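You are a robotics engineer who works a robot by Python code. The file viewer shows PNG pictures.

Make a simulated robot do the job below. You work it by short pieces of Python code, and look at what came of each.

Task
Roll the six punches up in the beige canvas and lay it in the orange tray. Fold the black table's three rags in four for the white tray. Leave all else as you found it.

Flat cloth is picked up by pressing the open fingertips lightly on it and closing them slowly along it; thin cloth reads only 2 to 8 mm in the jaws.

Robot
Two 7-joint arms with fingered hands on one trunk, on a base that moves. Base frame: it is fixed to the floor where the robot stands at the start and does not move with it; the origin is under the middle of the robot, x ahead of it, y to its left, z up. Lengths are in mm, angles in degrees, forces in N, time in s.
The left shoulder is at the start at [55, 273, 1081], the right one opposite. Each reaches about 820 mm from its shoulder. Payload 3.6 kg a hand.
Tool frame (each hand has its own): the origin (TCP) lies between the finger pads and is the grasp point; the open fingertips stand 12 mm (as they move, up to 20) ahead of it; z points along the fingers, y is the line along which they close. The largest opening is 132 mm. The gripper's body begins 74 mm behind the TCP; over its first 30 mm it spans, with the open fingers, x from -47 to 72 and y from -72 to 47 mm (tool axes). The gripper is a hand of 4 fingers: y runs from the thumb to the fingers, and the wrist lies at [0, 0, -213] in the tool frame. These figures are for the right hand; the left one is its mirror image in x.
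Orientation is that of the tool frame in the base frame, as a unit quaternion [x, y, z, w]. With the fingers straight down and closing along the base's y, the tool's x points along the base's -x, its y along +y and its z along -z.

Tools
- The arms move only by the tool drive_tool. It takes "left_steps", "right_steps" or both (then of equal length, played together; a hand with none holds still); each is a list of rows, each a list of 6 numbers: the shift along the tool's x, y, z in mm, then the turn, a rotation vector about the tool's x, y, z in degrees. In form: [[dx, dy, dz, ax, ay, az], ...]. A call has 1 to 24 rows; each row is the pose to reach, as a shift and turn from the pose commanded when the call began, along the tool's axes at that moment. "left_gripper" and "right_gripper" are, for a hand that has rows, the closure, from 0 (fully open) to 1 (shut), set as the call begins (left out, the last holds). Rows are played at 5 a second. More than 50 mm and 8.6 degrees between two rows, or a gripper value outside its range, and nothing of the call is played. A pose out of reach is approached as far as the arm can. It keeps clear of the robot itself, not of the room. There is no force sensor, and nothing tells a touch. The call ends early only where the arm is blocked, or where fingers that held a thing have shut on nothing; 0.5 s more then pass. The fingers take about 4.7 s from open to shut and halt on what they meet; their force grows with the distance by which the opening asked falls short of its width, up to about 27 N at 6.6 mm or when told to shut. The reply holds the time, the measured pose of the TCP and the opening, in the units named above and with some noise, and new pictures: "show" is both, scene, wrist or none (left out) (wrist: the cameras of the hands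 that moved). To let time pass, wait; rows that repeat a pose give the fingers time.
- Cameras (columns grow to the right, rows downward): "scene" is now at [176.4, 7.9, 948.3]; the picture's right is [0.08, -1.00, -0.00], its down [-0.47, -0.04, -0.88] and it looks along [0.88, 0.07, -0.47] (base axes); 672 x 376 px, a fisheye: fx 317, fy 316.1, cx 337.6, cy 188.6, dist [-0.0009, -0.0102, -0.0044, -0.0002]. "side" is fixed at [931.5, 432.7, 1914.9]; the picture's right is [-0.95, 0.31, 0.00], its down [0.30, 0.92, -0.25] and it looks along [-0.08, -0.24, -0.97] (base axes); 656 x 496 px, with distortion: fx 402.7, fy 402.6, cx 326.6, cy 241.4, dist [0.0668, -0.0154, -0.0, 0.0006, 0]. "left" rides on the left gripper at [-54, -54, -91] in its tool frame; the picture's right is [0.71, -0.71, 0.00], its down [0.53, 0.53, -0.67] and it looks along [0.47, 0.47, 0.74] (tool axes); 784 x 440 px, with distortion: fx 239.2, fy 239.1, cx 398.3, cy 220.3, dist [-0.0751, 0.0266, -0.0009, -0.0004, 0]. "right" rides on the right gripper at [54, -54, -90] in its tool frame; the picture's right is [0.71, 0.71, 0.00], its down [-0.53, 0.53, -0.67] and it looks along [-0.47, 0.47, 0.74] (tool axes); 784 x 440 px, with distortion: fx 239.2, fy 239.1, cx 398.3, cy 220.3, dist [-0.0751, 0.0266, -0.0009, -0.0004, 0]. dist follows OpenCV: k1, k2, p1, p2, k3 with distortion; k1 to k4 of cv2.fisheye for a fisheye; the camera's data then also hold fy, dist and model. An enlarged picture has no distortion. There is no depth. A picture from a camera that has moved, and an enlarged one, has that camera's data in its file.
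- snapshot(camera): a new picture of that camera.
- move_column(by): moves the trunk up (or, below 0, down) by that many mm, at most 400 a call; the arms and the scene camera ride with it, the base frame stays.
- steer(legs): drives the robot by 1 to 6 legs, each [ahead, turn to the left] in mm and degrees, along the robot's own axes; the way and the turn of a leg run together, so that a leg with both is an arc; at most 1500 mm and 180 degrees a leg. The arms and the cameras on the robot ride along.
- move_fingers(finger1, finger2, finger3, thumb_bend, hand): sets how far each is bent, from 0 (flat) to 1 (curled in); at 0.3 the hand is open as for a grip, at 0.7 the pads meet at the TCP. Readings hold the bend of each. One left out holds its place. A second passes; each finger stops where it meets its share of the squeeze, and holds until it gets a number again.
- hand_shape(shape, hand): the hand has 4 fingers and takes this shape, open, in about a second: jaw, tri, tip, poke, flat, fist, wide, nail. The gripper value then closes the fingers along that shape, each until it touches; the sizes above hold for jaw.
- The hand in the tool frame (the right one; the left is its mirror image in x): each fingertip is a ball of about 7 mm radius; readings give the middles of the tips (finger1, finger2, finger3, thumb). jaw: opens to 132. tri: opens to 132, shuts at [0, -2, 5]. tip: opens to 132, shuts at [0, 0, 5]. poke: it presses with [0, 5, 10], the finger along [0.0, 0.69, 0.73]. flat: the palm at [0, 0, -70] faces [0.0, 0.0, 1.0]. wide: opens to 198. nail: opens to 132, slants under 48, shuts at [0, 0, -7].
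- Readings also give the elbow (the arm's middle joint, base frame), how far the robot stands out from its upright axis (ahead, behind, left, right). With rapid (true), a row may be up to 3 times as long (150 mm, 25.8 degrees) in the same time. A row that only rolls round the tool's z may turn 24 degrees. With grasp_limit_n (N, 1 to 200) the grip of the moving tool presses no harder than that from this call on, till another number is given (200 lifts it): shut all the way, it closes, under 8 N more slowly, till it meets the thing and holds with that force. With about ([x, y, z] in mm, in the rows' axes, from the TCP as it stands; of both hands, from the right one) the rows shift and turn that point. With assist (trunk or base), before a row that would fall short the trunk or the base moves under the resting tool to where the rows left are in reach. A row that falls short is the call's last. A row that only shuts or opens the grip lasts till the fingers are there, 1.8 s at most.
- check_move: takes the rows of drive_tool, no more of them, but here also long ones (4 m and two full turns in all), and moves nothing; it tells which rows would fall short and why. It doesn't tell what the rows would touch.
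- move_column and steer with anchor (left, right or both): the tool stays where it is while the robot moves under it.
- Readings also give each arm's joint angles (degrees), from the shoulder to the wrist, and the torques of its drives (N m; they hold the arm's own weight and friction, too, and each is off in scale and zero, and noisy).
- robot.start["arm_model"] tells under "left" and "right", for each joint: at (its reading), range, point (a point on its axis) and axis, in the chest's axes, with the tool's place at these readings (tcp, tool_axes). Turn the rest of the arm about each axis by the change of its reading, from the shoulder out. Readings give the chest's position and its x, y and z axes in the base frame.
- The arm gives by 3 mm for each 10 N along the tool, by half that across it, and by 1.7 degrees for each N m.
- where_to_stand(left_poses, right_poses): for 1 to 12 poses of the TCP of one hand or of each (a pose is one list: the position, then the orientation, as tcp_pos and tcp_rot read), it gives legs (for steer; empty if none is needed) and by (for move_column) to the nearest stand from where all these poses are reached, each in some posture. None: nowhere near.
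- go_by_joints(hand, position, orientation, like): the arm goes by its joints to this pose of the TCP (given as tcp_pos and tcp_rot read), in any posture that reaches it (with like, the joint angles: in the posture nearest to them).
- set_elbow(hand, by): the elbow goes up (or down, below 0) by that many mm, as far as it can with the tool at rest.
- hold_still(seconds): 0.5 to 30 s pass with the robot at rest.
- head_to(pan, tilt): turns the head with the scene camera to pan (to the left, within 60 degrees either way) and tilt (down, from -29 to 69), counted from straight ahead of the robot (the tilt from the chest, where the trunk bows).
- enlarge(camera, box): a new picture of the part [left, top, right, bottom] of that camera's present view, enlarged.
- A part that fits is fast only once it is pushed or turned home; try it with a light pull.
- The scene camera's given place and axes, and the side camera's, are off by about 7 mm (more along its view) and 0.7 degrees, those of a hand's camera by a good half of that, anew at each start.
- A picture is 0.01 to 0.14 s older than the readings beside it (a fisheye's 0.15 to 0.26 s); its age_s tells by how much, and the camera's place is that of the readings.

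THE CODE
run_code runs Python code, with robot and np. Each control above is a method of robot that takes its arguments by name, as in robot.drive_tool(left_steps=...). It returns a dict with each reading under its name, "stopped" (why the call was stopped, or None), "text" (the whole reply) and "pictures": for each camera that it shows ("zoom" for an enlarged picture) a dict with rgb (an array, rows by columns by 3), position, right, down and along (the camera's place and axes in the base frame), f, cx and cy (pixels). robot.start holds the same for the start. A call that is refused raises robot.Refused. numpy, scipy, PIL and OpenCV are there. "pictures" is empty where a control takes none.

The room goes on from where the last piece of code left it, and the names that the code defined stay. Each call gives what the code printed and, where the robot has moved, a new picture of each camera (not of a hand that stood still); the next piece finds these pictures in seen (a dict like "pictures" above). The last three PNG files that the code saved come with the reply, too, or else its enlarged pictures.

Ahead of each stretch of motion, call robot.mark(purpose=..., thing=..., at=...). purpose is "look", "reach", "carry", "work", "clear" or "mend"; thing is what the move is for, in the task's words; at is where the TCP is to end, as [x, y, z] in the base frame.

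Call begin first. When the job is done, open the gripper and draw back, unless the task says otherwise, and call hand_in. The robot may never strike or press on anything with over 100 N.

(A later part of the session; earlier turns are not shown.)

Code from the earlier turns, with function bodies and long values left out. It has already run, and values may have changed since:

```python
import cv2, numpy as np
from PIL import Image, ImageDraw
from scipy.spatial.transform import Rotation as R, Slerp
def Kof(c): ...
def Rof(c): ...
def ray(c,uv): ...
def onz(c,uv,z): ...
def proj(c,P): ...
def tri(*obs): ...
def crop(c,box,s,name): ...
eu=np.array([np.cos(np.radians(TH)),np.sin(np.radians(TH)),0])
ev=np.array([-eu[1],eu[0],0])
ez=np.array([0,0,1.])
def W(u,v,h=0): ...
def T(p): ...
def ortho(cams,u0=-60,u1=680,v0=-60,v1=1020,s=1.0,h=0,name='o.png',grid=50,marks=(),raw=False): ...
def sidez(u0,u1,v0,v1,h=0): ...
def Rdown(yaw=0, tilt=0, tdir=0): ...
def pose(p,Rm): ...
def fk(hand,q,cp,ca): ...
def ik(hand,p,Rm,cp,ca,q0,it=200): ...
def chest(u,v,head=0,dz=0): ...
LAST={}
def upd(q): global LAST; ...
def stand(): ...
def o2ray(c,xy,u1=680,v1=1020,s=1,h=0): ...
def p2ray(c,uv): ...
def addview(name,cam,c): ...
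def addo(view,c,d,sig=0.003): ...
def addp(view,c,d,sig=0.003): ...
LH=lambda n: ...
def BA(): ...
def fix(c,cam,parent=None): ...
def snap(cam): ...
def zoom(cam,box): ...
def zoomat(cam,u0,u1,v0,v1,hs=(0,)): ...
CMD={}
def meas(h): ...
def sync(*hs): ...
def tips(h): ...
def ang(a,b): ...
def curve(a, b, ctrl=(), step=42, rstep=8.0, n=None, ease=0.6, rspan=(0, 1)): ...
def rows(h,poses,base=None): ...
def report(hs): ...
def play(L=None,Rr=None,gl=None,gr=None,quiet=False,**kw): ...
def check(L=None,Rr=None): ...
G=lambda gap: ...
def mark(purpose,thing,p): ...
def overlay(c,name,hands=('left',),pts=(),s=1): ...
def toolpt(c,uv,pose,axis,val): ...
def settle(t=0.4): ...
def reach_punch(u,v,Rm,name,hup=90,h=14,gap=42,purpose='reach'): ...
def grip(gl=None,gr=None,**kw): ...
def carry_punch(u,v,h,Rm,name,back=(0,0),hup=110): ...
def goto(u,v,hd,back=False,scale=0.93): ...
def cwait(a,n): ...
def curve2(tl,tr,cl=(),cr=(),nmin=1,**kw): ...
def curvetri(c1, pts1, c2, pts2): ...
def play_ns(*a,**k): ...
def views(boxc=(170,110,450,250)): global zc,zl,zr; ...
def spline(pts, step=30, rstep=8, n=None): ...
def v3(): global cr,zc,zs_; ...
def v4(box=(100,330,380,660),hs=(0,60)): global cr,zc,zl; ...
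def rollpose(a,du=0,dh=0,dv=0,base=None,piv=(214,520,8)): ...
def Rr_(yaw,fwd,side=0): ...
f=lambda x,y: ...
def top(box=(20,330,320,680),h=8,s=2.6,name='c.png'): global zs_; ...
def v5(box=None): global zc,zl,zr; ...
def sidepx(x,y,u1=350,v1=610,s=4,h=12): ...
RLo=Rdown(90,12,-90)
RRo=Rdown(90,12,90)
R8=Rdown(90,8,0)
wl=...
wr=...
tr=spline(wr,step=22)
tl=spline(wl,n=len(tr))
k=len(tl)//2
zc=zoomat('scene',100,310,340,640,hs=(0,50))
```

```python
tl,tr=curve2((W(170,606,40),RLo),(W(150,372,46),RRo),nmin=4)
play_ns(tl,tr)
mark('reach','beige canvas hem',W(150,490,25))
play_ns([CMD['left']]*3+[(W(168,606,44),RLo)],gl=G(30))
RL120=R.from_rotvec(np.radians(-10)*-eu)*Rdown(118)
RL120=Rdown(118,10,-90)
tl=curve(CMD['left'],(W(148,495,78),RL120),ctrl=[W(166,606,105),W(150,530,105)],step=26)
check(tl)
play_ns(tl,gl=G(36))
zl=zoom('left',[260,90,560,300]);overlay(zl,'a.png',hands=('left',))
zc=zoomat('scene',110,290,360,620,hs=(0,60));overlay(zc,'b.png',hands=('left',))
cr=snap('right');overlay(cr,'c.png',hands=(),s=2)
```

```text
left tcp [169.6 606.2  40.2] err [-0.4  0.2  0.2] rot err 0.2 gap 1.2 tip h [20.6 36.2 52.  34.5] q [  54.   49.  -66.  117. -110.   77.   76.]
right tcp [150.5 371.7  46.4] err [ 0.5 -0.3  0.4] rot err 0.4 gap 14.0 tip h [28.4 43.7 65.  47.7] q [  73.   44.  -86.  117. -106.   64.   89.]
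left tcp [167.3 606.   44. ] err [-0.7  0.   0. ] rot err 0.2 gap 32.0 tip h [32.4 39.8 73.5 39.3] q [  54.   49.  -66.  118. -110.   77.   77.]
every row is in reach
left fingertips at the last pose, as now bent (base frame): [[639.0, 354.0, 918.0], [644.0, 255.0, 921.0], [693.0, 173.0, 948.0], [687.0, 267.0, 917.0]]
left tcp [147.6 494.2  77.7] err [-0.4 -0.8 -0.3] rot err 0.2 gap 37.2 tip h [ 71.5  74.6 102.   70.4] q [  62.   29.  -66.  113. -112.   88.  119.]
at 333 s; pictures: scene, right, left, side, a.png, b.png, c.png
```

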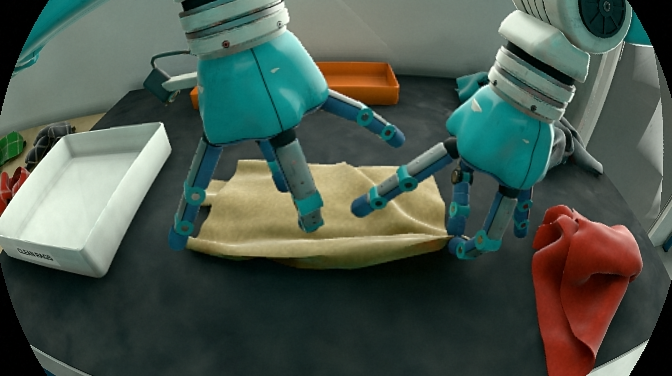

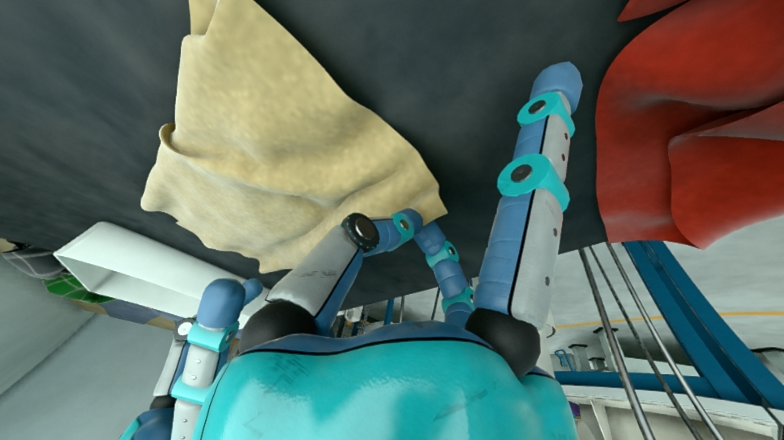

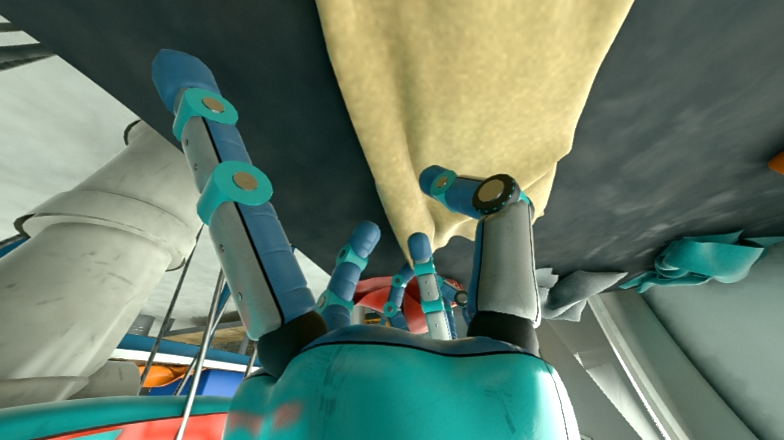

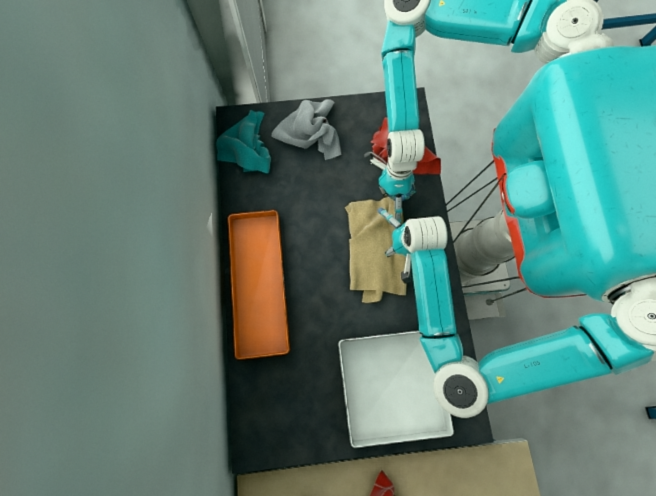

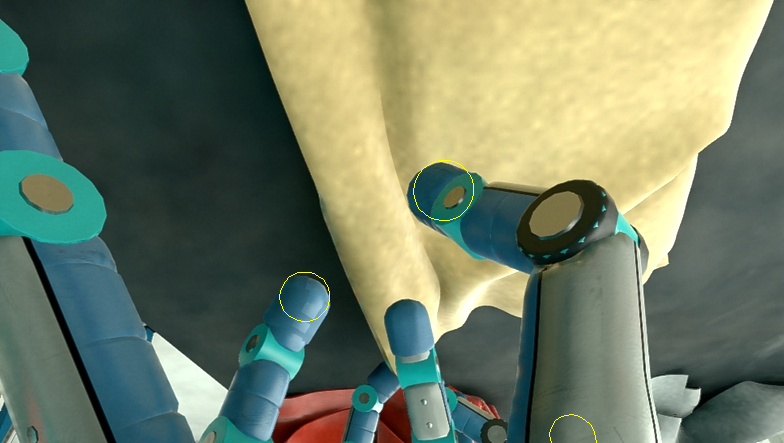

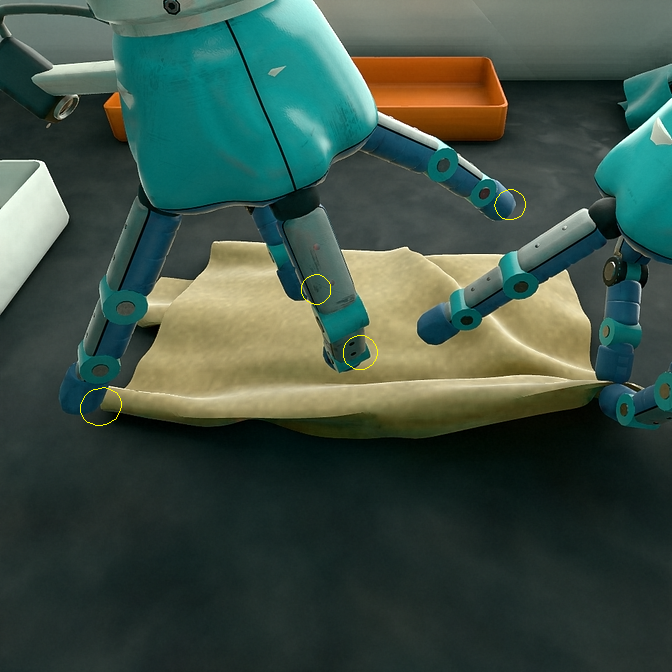

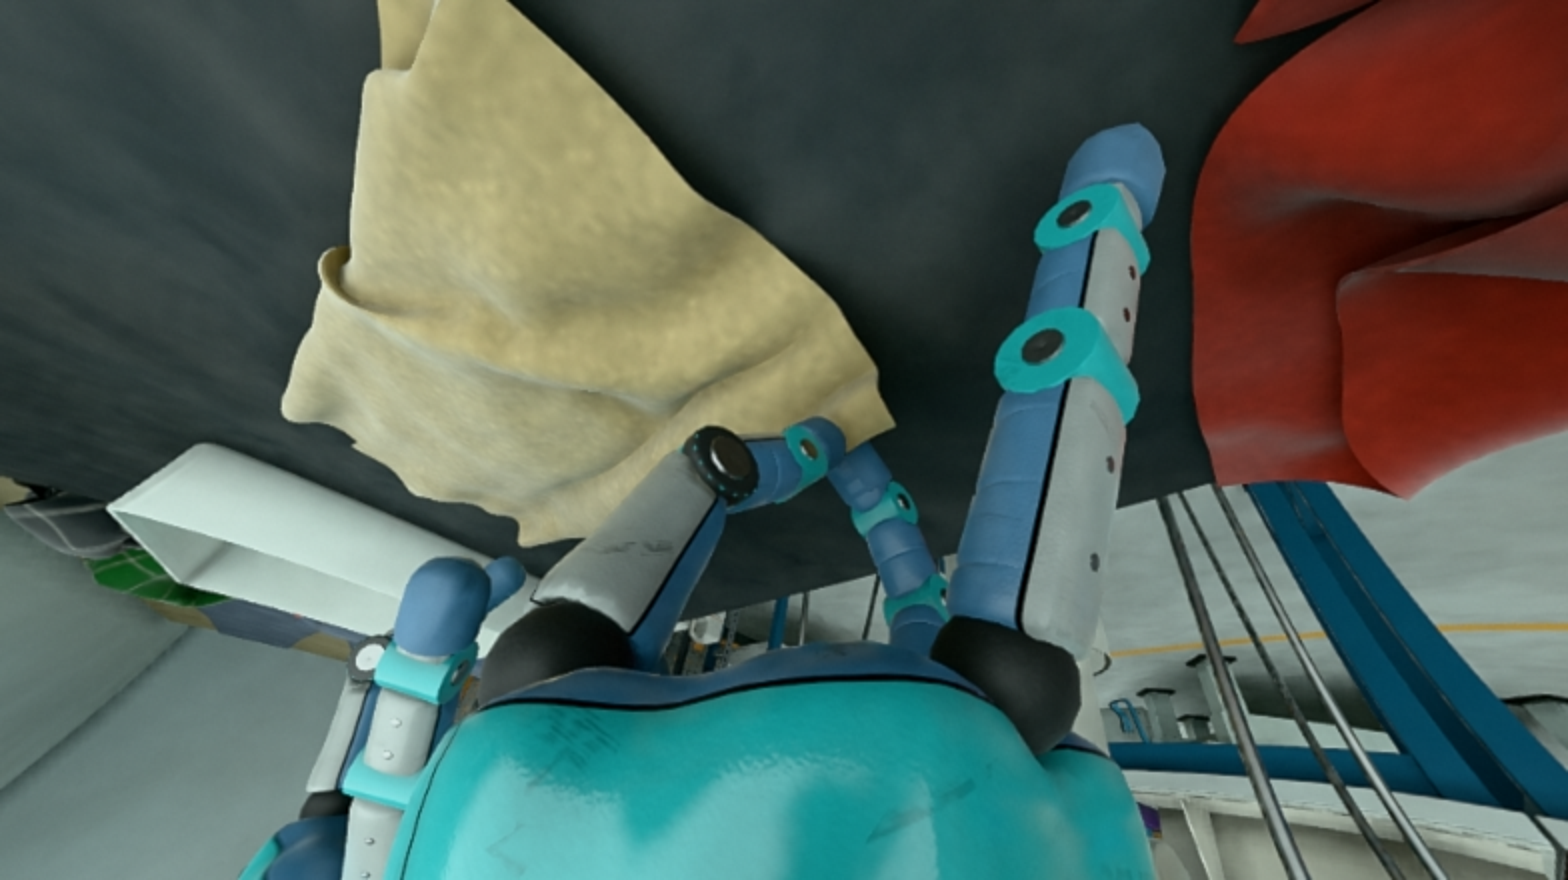

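```python
print('near side');_=curvetri(zl,[(260,40),(290,115),(322,200),(345,270)],zc,[(102,405),(200,417),(300,417),(400,415),(480,408),(560,395)])
print('lower edge');_=curvetri(zl,[(290,115),(322,200),(345,270)],zc,[(102,408),(200,422),(300,432),(400,438),(480,425),(560,405)])
print('valley');_=curvetri(zl,[(378,40),(390,130),(410,210)],zc,[(130,385),(300,388),(400,380),(560,376)])
top((80,330,320,660),h=20,s=3.0,name='c.png')
```

```text
near side
(260, 40) [130.9 530.6  23.2] [0.0, 0.0]
(290, 115) [129.8 507.6  24.6] [0.0, 0.0]
(322, 200) [127.9 474.7  28.1] [0.0, 0.0]
(345, 270) [125.5 442.4  34.7] [0.0, 0.0]
lower edge
(290, 115) [126.9 502.1  15.3] [0.1, 0.1]
(322, 200) [123.8 463.9  15.8] [0.1, 0.1]
(345, 270) [122.5 432.7  26.5] [0.1, 0.1]
valley
(378, 40) [160.4 513.5   8.4] [0.0, 0.0]
(390, 130) [156.8 486.5  16. ] [0.0, 0.0]
(410, 210) [155.7 451.6  20.2] [0.1, 0.1]
at 333 s; pictures: c.png
```

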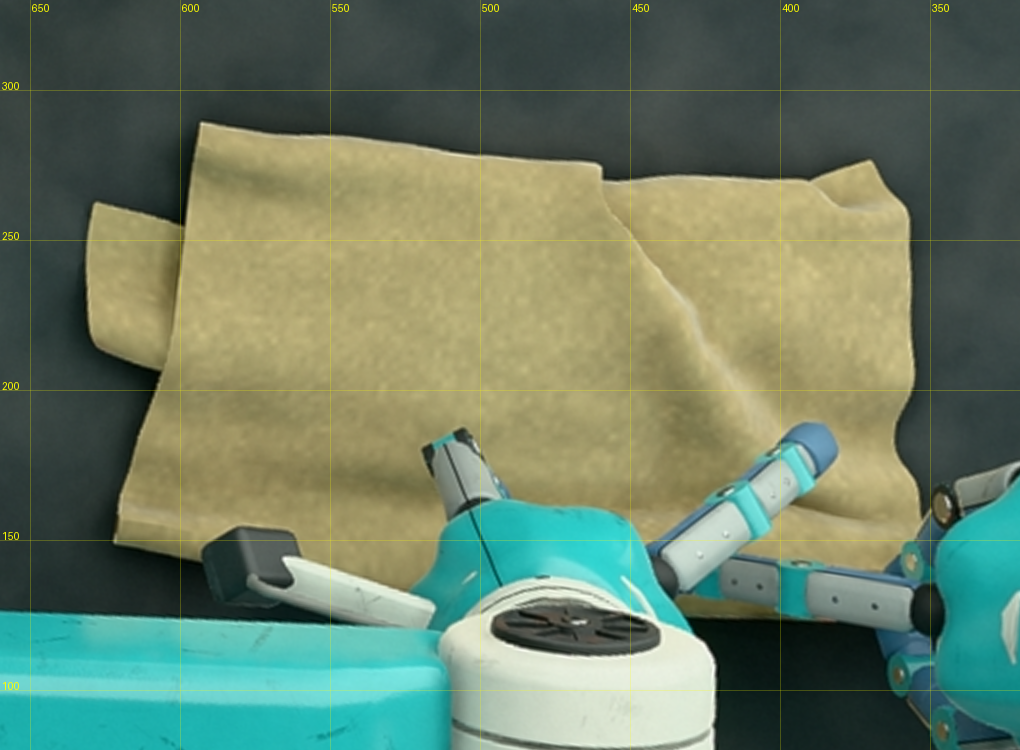

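```python
RLh=Rdown(112,6,-90)
tl=curve(CMD['left'],(W(139,490,24),RLh),ctrl=[W(139,491,55)],n=5)
play_ns(tl)
grip(gl=1)
mark('clear','beige canvas',W(210,440,100))
play_ns(Rr=[CMD['right']]*3,gr=G(30))
RLt=Rdown(90,12,-55)
tr=curve(CMD['right'],(W(235,440,110),Rdown(45)),ctrl=[W(150,368,110),W(220,400,115)],step=28)
tl=curve(CMD['left'],(W(126,490,33),RLt),n=len(tr))
check(tl,tr)
play_ns(tl,tr)
zl=zoom('left',[260,60,620,300]);overlay(zl,'a.png',hands=())
zc=zoomat('scene',110,290,360,620,hs=(0,60));overlay(zc,'b.png',hands=())
cr=snap('right');overlay(cr,'c.png',hands=(),s=2)
```

```text
left tcp [138.6 490.1  23.8] err [-0.4  0.1 -0.2] rot err 0.4 gap 37.2 tip h [23.2 19.6 43.3 17.4] q [  60.   25.  -73.  108. -117.   86.  113.]
left tcp [138.3 489.6  24.1] err [-0.7 -0.4  0.1] rot err 0.4 gap 0.0 tip h [16.  13.  33.4 17.8] q [  60.   25.  -72.  108. -117.   86.  114.]
right tcp [149.5 370.3  44.2] err [-0.5 -1.7 -1.8] rot err 0.3 gap 29.2 tip h [31.7 39.4 75.1 39.6] q [  72.   44.  -86.  117. -107.   64.   89.]
every row is in reach
left fingertips at the last pose, as now bent (base frame): [[660.0, 334.0, 862.0], [635.0, 261.0, 867.0], [628.0, 189.0, 888.0], [645.0, 260.0, 874.0]]
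right fingertips at the last pose, as now bent (base frame): [[662.0, 139.0, 963.0], [728.0, 207.0, 952.0], [821.0, 243.0, 967.0], [752.0, 171.0, 952.0]]
STOPPED: stopped in row 5 (right hand): the arm was blocked; the commanded pose is now the measured one
left tcp [156.7 492.8  37.1] err [30.7  2.8  4.1] rot err 20.7 gap 0.0 tip h [21.7 26.  47.2 32.6] q [  60.   28.  -71.  108. -116.   84.  108.]
right tcp [143.5 382.8  84.6] err [-91.5 -57.2 -25.4] rot err 36.7 gap 29.2 tip h [ 83.5  80.6 103.7  78.9] q [ 78.  39. -83. 116. -99.  75. 101.]
t: 340.9
left_tcp_pos: [674.0, 257.9, 883.1]
left_tcp_rot: [0.749, -0.658, 0.043, 0.062]
left_finger_gap: 0.0
left_shape: tip
left_bend: [0.27, 0.64, 0.23, 0.7]
left_fingertips: [[-75.9, -0.7, 4.3], [0.2, 8.7, 11.6], [79.7, -0.4, 1.5], [-0.6, -0.3, 4.5]]
left_joint angles: [60.4, 27.7, -70.6, 107.9, -115.8, 84.2, 107.9]
left_joint torques: [13.76, -0.88, 3.94, 5.11, 1.25, -0.24, -0.25]
left_elbow: [702.9, 578.1, 1092.9]
right_tcp_pos: [638.4, 153.0, 930.6]
right_tcp_rot: [-0.569, 0.821, 0.04, 0.023]
right_finger_gap: 29.2
right_shape: tip
right_bend: [0.07, 0.61, 0.0, 0.61]
right_fingertips: [
stopped: stopped in row 5 (right hand): the arm was blocked; the commanded pose is now the measured one
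at 341 s; pictures: scene, right, left, side, a.png, b.png, c.png
```

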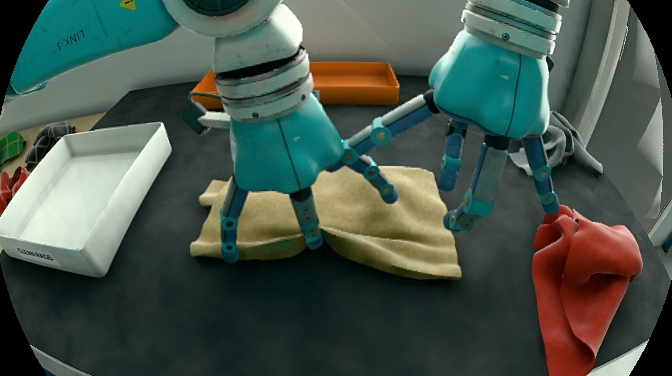

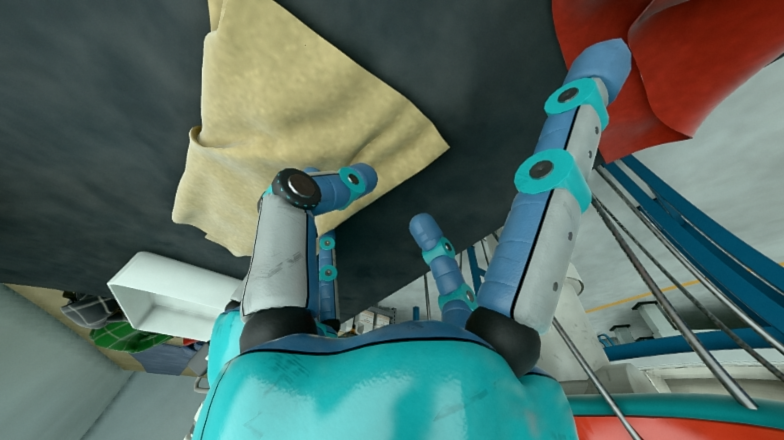

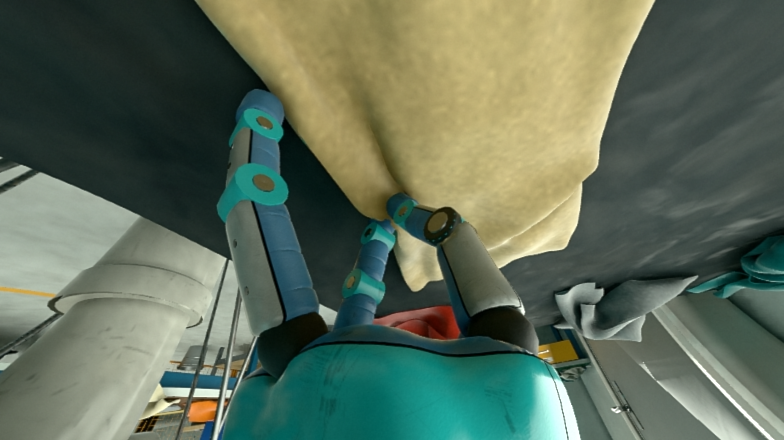

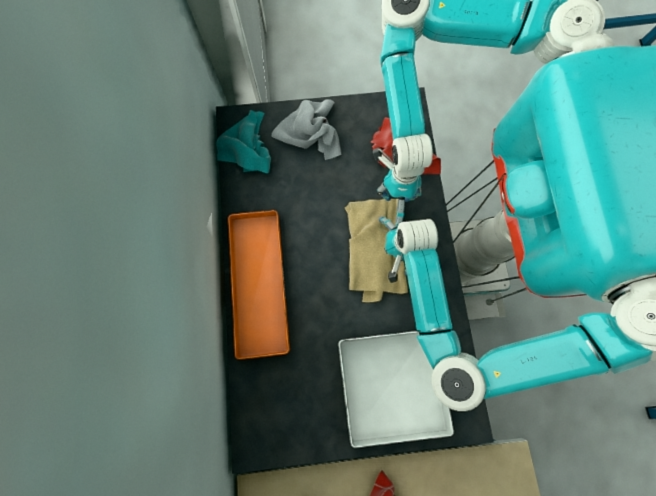

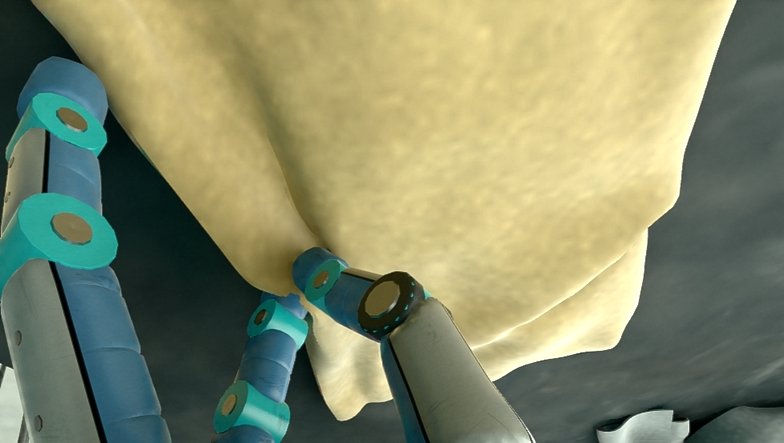

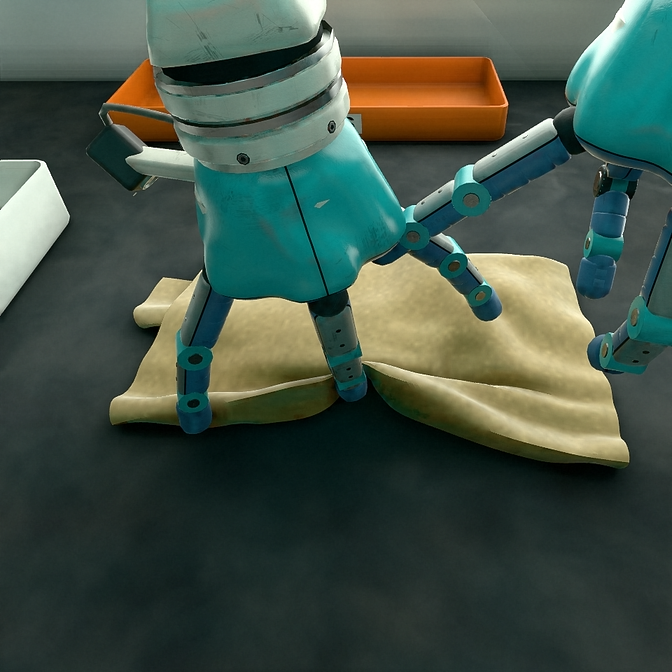

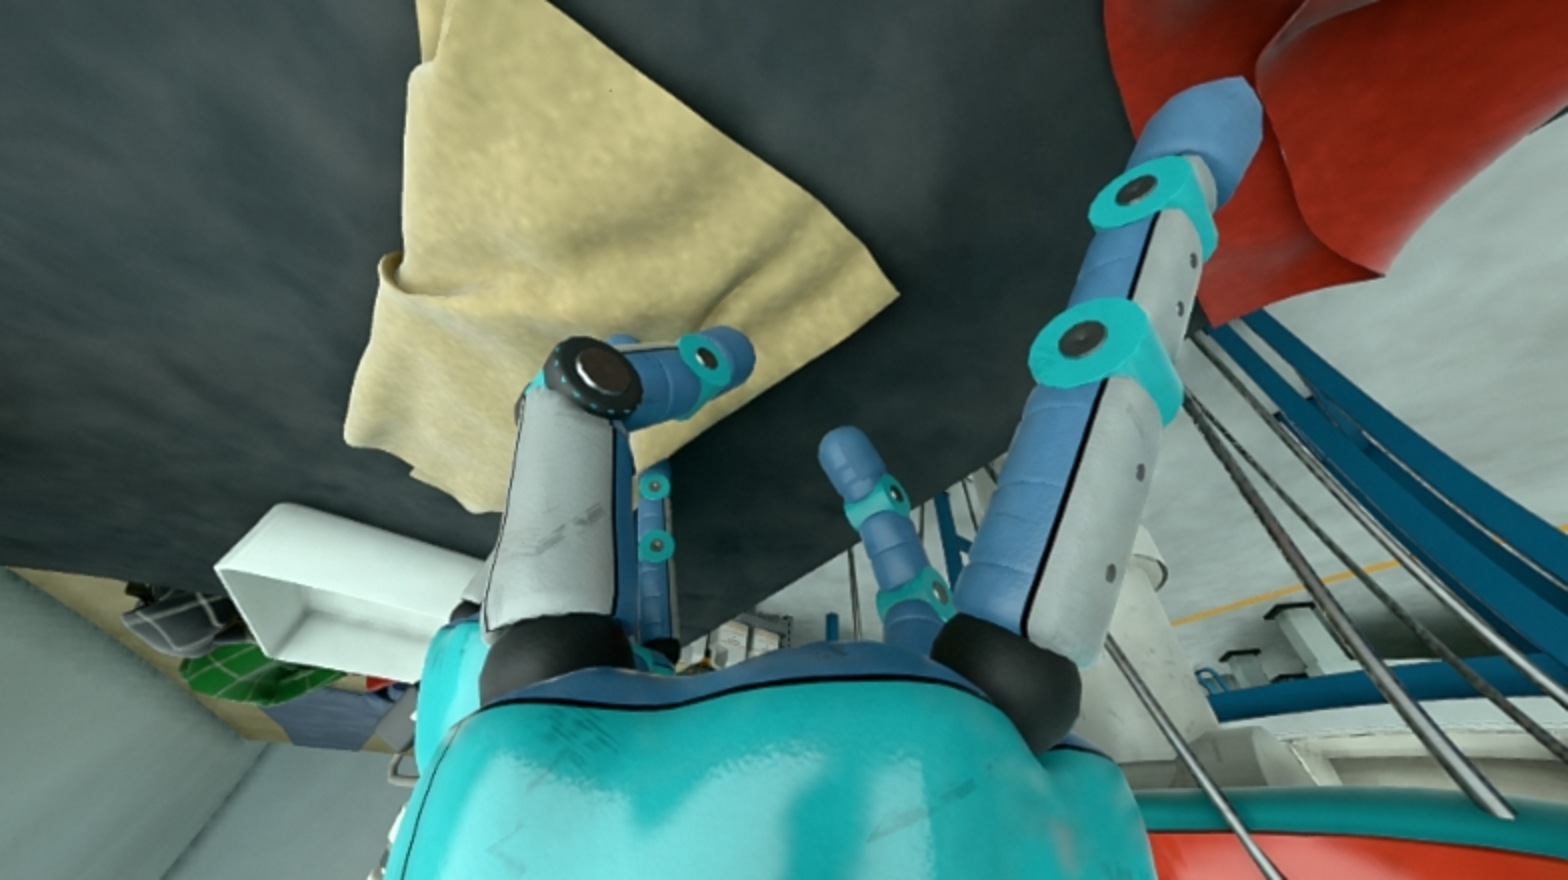

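```python
def handpts(h,pose,tp=None):
    tp=np.array(LAST[h+'_fingertips'] if tp is None else tp,float);sx=1 if h=='right' else -1
    dirs=np.array([[sx,0],[0,1],[-sx,0],[0,-1]],float);P=[];Rr_=[]
    for t,d in zip(tp,dirs):
        r=t[:2]@d;K=np.r_[35*d,-72];M=np.r_[(45+(r-7)*25/89)*d,-22-(r-7)*17/89]
        for s in np.linspace(0,1,7): P.append(K+(M-K)*s);Rr_.append(10)
        for s in np.linspace(0,1,7)[1:]: P.append(M+(t-M)*s);Rr_.append(10-2.5*s)
    for z in (-82,-100,-120):
        for a in np.arange(0,360,30): P.append([35*np.cos(np.radians(a)),35*np.sin(np.radians(a)),z]);Rr_.append(12 if z>-110 else 9)
    for z in (-140,-170,-213): P.append([0,0,z]);Rr_.append(45 if z>-200 else 55)
    for s in (0.6,0.8,1): P.append([sx*57*s,-57*s,-100]);Rr_.append(20 if s==1 else 10)
    p,Rm=pose;return p+Rm.apply(np.array(P)),np.array(Rr_,float)
def clear2(pl,pr,tl_=None,tr_=None):
    A,ra=handpts('left',pl,tl_);B,rb=handpts('right',pr,tr_)
    D=np.linalg.norm(A[:,None]-B[None],axis=2)-ra[:,None]-rb[None];i,j=np.unravel_index(D.argmin(),D.shape)
    return D.min(),T(A[i]).round(0),T(B[j]).round(0)
def clearpath(L=None,Rr=None,tl_=None,tr_=None):
    n=max(len(L or []),len(Rr or []));g=lambda x,h,i:(x[min(i,len(x)-1)] if x else CMD[h])
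    return [int(clear2(g(L,'left',i),g(Rr,'right',i),tl_,tr_)[0]) for i in range(n)]
def tipset(h,r):
    # fingertip radii (finger1,finger2,finger3,thumb) -> tool frame
    sx=1 if h=='right' else -1;z=lambda x:np.interp(x,[0,33,73,85,97],[5,6.3,5,-1,-10])
    return [[sx*r[0],0,z(r[0])],[0,r[1],z(r[1])],[-sx*r[2],0,z(r[2])],[0,-r[3],z(r[3])]]
print(clear2(meas('left'),meas('right')))
p0,R0=CMD['right']
for d in [(-5,-80,-8),(-15,-80,-15),(0,-80,0)]:
    t=curve(CMD['right'],(p0+d[0]*eu+d[1]*ev+d[2]*ez,R0),n=8);print(d,clearpath(Rr=t))
print(T(tips('right')),T(tips('left')))
```

```text
(np.float64(-8.113739301446303), array([149., 471., 123.]), array([157., 463., 117.]))
(-5, -80, -8) [-5, -3, 0, 5, 11, 17, 23, 30]
(-15, -80, -15) [-4, -1, 3, 8, 14, 21, 27, 35]
(0, -80, 0) [-6, -4, -1, 4, 11, 18, 24, 31]
[[129.9 289.9  83.5]
 [123.2 386.4  80.6]
 [158.  478.1 103.7]
 [165.4 379.8  78.9]] [[132.5 563.2  21.7]
 [148.8 488.   26. ]
 [183.4 418.4  47.2]
 [156.9 492.8  32.6]]
at 341 s; pictures: none, as the robot has not moved
```

```python
p0,R0=CMD['right']
a=(p0-12*eu-62*ev-6*ez,R0);b=(W(235,400,135),Rdown(45))
tr=curve(CMD['right'],a,n=4)+curve(a,b,ctrl=[W(135,305,150),W(230,340,160)],step=34)
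print(clearpath(Rr=tr));check(Rr=tr)
mark('mend','right hand, caught on the left',b[0])
play_ns(Rr=tr)
report(['left'])
tb=tipset('right',[33,33,97,97])
for tilt,td in [(12,-55),(18,-45),(22,-45),(22,-30),(25,-55)]:
    for ul in (130,120,110):
        pl=(W(ul,490,38),Rdown(90,tilt,td));pr=(W(200,494,20),Rdown(45))
        print(tilt,td,ul,clear2(pl,pr,tipset('left',[75,7,75,7]),tb),'low',T(handpts('left',pl,tipset('left',[75,7,75,7]))[0])[:,2].min().round(0))
zc=zoomat('scene',110,290,360,620,hs=(0,60));overlay(zc,'b.png',hands=())
```

```text
[-2, 4, 14, 23, 32, 48, 62, 78, 56, 33]
every row is in reach
right fingertips at the last pose, as now bent (base frame): [[654.0, 98.0, 989.0], [724.0, 164.0, 977.0], [818.0, 196.0, 994.0], [746.0, 127.0, 977.0]]
right tcp [239.7 396.3 136.4] err [ 4.7 -3.7  1.4] rot err 2.4 gap 29.2 tip h [142.8 131.7 146.7 131.5] q [ 86.  33. -80.  95. -90.  82. 125.]
left tcp [155.9 492.3  36. ] err [-0.8 -0.5 -1.1] rot err 1.8 gap 0.0 tip h [20.6 24.6 43.7 29.4] q [  61.   28.  -72.  109. -117.   84.  108.]
12 -55 130 (np.float64(-14.186618385563138), array([161., 500.,  97.]), array([166., 503., 102.])) low 21.0
12 -55 120 (np.float64(-6.008767559519232), array([151., 500.,  97.]), array([166., 503., 102.])) low 21.0
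12 -55 110 (np.float64(3.5027468653505984), array([141., 500.,  97.]), array([166., 503., 102.])) low 21.0
18 -45 130 (np.float64(-10.706439744737427), array([155., 503.,  99.]), array([166., 503., 102.])) low 18.0
18 -45 120 (np.float64(-1.5307468441141268), array([149., 501.,  91.]), array([166., 503., 102.])) low 18.0
18 -45 110 (np.float64(7.458736757204676), array([139., 501.,  91.]), array([166., 503., 102.])) low 18.0
22 -45 130 (np.float64(-7.883789755232721), array([156., 504.,  92.]), array([166., 503., 102.])) low 14.0
22 -45 120 (np.float64(0.3883769438094369), array([146., 504.,  92.]), array([166., 503., 102.])) low 14.0
22 -45 110 (np.float64(9.391397315994585), array([140., 502.,  85.]), array([166., 503., 102.])) low 14.0
22 -30 130 (np.float64(-6.187457445246823), array([153., 500.,  95.]), array([166., 503., 102.])) low 20.0
22 -30 120 (np.float64(2.66992029102747), array([147., 499.,  87.]), array([166., 503., 102.])) low 20.0
22 -30 110 (np.float64(11.09860327389108), array([137., 499.,  87.]), array([166., 503., 102.])) low 20.0
25 -55 130 (np.float64(-6.622062972085375), array([154., 511.,  97.]), array([166., 503., 102.])) low 8.0
25 -55 120 (np.float64(0.7141119318121163), array([147., 508.,  90.]), array([166., 503., 102.])) low 8.0
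25 -55 110 (np.float64(9.500817162529781), array([137., 508.,  90.]), array([166., 503., 102.])) low 8.0
at 344 s; pictures: scene, right, side, b.png
```

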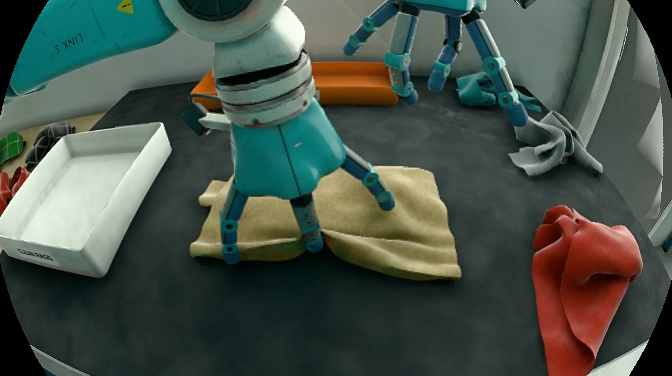

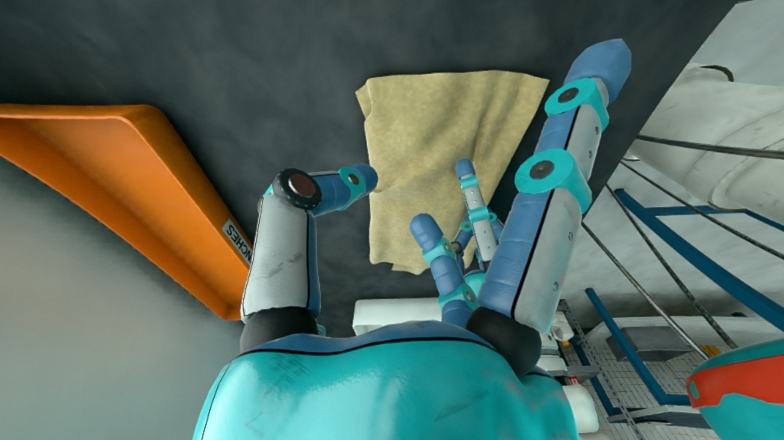

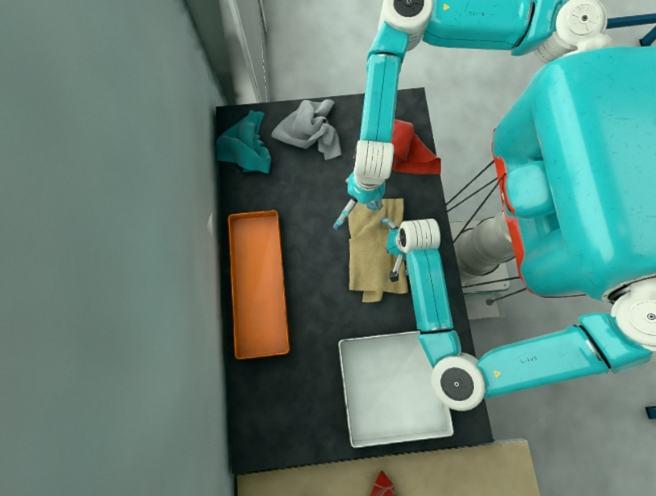

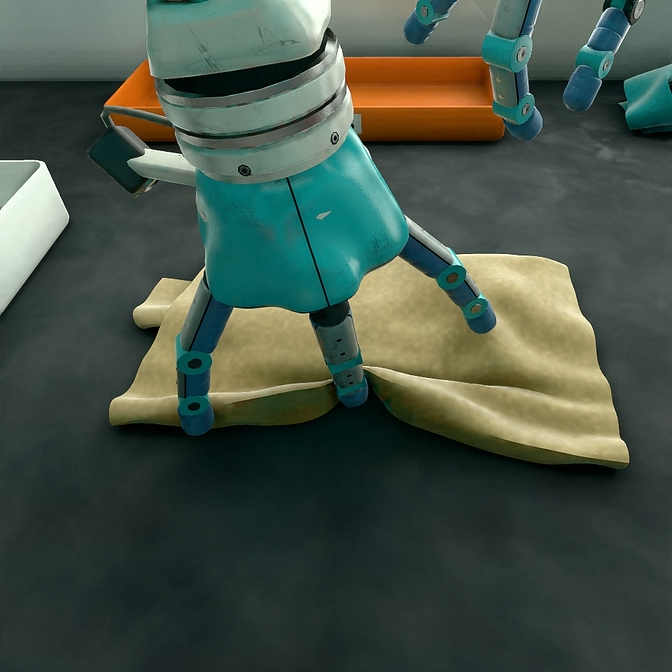

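```python
import inspect
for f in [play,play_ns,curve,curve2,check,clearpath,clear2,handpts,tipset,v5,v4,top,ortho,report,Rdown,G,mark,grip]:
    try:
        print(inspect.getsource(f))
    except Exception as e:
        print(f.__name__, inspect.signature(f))
report()
v5((60,360,330,640))
```

```text
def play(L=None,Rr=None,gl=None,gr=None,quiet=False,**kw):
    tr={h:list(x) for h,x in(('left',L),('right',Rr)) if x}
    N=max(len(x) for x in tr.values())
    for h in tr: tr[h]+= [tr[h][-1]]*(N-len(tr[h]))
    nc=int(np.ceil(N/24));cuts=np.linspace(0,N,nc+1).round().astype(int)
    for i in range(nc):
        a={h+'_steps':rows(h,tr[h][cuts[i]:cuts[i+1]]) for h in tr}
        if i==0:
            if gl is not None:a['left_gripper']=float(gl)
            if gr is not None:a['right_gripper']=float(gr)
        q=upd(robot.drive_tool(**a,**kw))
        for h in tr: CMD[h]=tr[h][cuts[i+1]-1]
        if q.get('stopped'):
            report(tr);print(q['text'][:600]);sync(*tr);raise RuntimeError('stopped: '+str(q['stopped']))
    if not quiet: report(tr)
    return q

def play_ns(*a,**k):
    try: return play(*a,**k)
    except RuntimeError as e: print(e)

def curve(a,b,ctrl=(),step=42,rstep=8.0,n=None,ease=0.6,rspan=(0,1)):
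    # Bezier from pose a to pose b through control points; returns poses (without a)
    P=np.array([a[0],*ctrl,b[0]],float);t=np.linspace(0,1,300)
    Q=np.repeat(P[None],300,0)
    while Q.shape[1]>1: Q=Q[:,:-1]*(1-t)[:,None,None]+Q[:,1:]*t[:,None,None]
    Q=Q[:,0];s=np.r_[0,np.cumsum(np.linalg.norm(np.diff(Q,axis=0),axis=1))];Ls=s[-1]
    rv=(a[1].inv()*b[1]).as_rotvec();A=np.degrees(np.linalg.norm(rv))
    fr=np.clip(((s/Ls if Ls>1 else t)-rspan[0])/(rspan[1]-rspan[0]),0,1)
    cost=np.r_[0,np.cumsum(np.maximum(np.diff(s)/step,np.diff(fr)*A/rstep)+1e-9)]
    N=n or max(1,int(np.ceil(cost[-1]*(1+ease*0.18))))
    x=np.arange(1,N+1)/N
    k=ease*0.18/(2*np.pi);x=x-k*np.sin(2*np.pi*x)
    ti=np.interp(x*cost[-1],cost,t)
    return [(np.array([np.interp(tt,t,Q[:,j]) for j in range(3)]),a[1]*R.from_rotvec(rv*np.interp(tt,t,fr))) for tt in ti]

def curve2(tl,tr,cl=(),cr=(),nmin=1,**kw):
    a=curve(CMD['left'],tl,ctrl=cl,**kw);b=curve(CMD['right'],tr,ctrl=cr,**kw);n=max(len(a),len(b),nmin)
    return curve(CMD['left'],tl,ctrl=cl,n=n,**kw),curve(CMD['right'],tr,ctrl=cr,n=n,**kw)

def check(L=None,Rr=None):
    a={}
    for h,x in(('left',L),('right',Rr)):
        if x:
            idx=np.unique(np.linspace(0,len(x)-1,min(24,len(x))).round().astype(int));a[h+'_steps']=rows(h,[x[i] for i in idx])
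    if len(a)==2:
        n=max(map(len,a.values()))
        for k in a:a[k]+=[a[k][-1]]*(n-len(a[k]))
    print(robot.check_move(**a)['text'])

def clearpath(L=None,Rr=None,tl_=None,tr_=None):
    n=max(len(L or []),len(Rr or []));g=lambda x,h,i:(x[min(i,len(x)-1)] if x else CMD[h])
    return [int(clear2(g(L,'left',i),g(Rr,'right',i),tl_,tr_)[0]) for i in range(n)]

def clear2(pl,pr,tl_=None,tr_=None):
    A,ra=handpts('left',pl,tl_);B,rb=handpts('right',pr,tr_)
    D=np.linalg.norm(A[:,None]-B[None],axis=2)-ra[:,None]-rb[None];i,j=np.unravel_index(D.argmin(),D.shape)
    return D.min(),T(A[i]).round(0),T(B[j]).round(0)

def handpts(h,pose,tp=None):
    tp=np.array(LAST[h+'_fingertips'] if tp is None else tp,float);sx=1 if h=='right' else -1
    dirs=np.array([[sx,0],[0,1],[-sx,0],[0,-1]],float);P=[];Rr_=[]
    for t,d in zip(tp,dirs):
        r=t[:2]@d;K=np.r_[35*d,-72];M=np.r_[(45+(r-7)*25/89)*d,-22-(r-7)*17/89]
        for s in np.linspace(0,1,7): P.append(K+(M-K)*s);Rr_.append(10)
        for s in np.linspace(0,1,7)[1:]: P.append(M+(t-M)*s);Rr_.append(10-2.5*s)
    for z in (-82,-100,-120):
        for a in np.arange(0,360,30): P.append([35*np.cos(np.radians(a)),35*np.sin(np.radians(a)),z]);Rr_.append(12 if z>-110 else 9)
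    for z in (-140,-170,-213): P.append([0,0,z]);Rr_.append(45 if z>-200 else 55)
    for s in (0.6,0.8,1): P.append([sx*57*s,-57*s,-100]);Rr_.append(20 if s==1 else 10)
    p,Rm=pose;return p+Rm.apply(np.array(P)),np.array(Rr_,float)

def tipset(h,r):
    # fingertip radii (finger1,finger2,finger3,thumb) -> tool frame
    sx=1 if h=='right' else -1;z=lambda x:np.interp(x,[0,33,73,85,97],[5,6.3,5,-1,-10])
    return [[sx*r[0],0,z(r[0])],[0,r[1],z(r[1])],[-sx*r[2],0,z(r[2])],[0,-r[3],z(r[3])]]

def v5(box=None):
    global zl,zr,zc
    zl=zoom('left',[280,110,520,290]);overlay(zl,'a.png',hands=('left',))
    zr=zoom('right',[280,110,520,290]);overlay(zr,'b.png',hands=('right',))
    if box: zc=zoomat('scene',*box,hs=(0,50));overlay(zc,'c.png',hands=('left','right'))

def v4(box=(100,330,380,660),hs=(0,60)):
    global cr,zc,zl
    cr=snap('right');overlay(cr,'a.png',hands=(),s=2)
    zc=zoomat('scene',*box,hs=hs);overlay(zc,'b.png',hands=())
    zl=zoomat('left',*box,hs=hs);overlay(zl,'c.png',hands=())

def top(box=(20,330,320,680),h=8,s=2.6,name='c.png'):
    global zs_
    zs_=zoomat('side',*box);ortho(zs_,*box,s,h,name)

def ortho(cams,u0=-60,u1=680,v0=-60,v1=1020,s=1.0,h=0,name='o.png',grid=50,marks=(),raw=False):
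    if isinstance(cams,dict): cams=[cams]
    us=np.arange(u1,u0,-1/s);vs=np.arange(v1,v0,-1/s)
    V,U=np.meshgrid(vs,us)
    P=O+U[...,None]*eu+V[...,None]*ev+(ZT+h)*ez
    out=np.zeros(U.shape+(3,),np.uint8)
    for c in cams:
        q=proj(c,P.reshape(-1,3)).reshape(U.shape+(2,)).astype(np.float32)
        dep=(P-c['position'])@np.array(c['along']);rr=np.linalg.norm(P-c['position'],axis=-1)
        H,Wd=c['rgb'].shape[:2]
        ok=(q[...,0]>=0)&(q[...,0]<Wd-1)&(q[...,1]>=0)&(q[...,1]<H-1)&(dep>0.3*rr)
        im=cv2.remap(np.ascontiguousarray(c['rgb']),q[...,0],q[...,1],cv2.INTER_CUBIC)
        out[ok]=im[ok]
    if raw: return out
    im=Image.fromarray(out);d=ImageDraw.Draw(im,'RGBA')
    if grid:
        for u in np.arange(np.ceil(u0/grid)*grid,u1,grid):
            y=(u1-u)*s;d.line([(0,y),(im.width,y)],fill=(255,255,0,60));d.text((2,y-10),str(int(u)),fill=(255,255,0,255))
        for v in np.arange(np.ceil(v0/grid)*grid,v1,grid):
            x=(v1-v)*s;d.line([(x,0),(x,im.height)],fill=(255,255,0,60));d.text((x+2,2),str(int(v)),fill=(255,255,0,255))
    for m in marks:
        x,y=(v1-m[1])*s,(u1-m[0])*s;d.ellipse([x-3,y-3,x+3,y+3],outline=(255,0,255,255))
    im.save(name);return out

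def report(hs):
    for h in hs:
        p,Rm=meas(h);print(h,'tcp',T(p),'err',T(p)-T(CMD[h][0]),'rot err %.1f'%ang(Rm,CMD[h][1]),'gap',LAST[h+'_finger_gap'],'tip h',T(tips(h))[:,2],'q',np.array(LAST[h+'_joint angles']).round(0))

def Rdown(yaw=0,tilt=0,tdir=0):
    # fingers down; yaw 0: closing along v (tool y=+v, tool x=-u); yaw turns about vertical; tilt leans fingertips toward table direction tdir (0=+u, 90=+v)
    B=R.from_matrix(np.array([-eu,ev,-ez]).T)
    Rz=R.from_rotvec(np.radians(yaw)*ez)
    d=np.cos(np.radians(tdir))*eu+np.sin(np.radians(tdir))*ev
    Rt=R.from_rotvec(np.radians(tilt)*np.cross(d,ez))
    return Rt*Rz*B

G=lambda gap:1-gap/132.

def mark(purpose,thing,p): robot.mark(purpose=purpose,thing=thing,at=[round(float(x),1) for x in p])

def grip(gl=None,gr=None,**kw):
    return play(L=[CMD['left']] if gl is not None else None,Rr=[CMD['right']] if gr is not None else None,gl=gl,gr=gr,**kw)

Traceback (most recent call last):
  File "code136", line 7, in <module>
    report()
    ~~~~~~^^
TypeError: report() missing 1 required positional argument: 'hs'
at 344 s; pictures: none, as the robot has not moved
```

```python
report(['left','right'])
v5((60,360,330,640))
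```

```text
left tcp [155.9 492.3  36. ] err [-0.8 -0.5 -1.1] rot err 1.8 gap 0.0 tip h [20.6 24.6 43.7 29.4] q [  61.   28.  -72.  109. -117.   84.  108.]
right tcp [239.7 396.3 136.4] err [ 4.7 -3.7  1.4] rot err 2.4 gap 29.2 tip h [142.8 131.7 146.7 131.5] q [ 86.  33. -80.  95. -90.  82. 125.]
at 344 s; pictures: a.png, b.png, c.png
```

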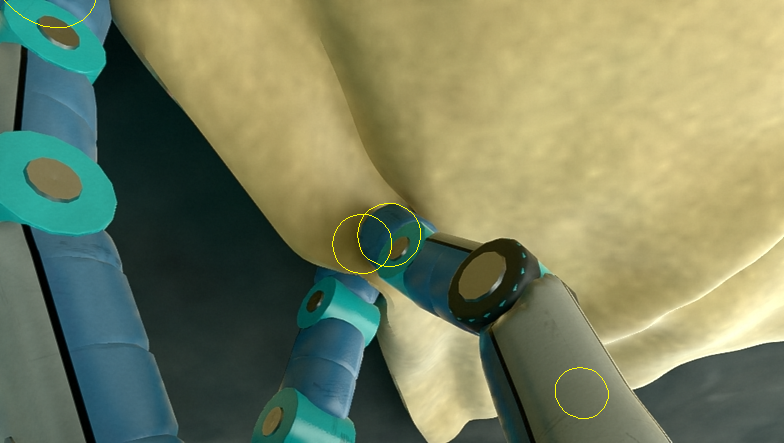

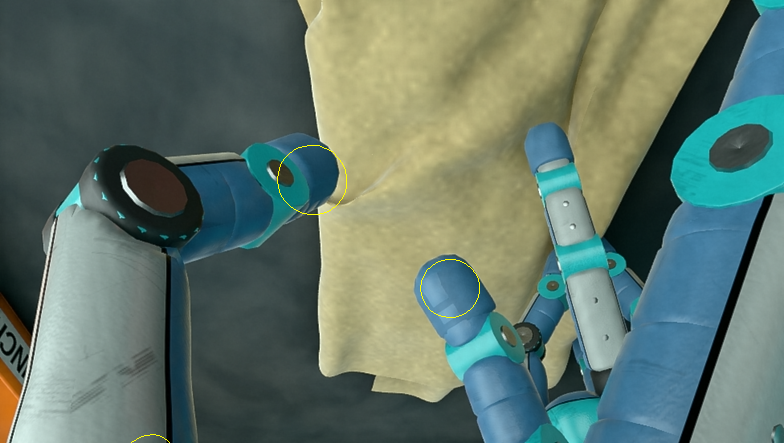

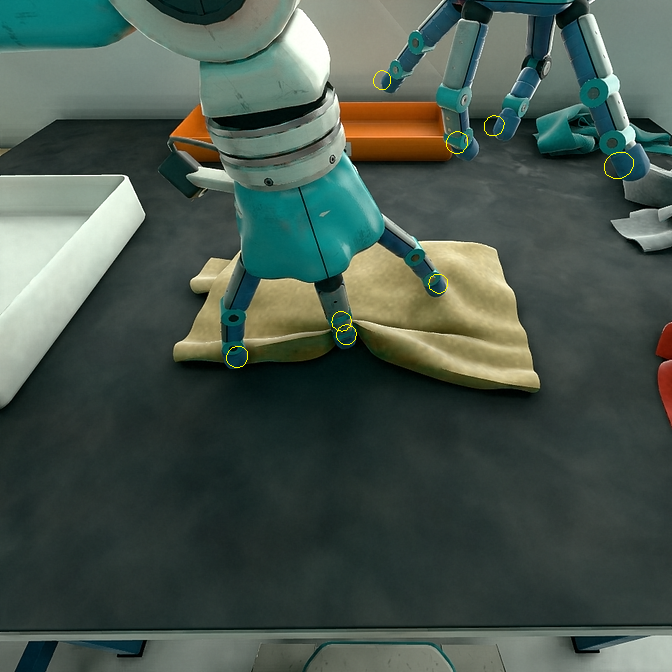

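```python
cr=snap('right');overlay(cr,'a.png',hands=(),s=2)
ortho(cr,80,330,320,660,2.6,12,'b.png')
top((60,330,320,660))
```

```text
at 344 s; pictures: a.png, b.png, c.png
```

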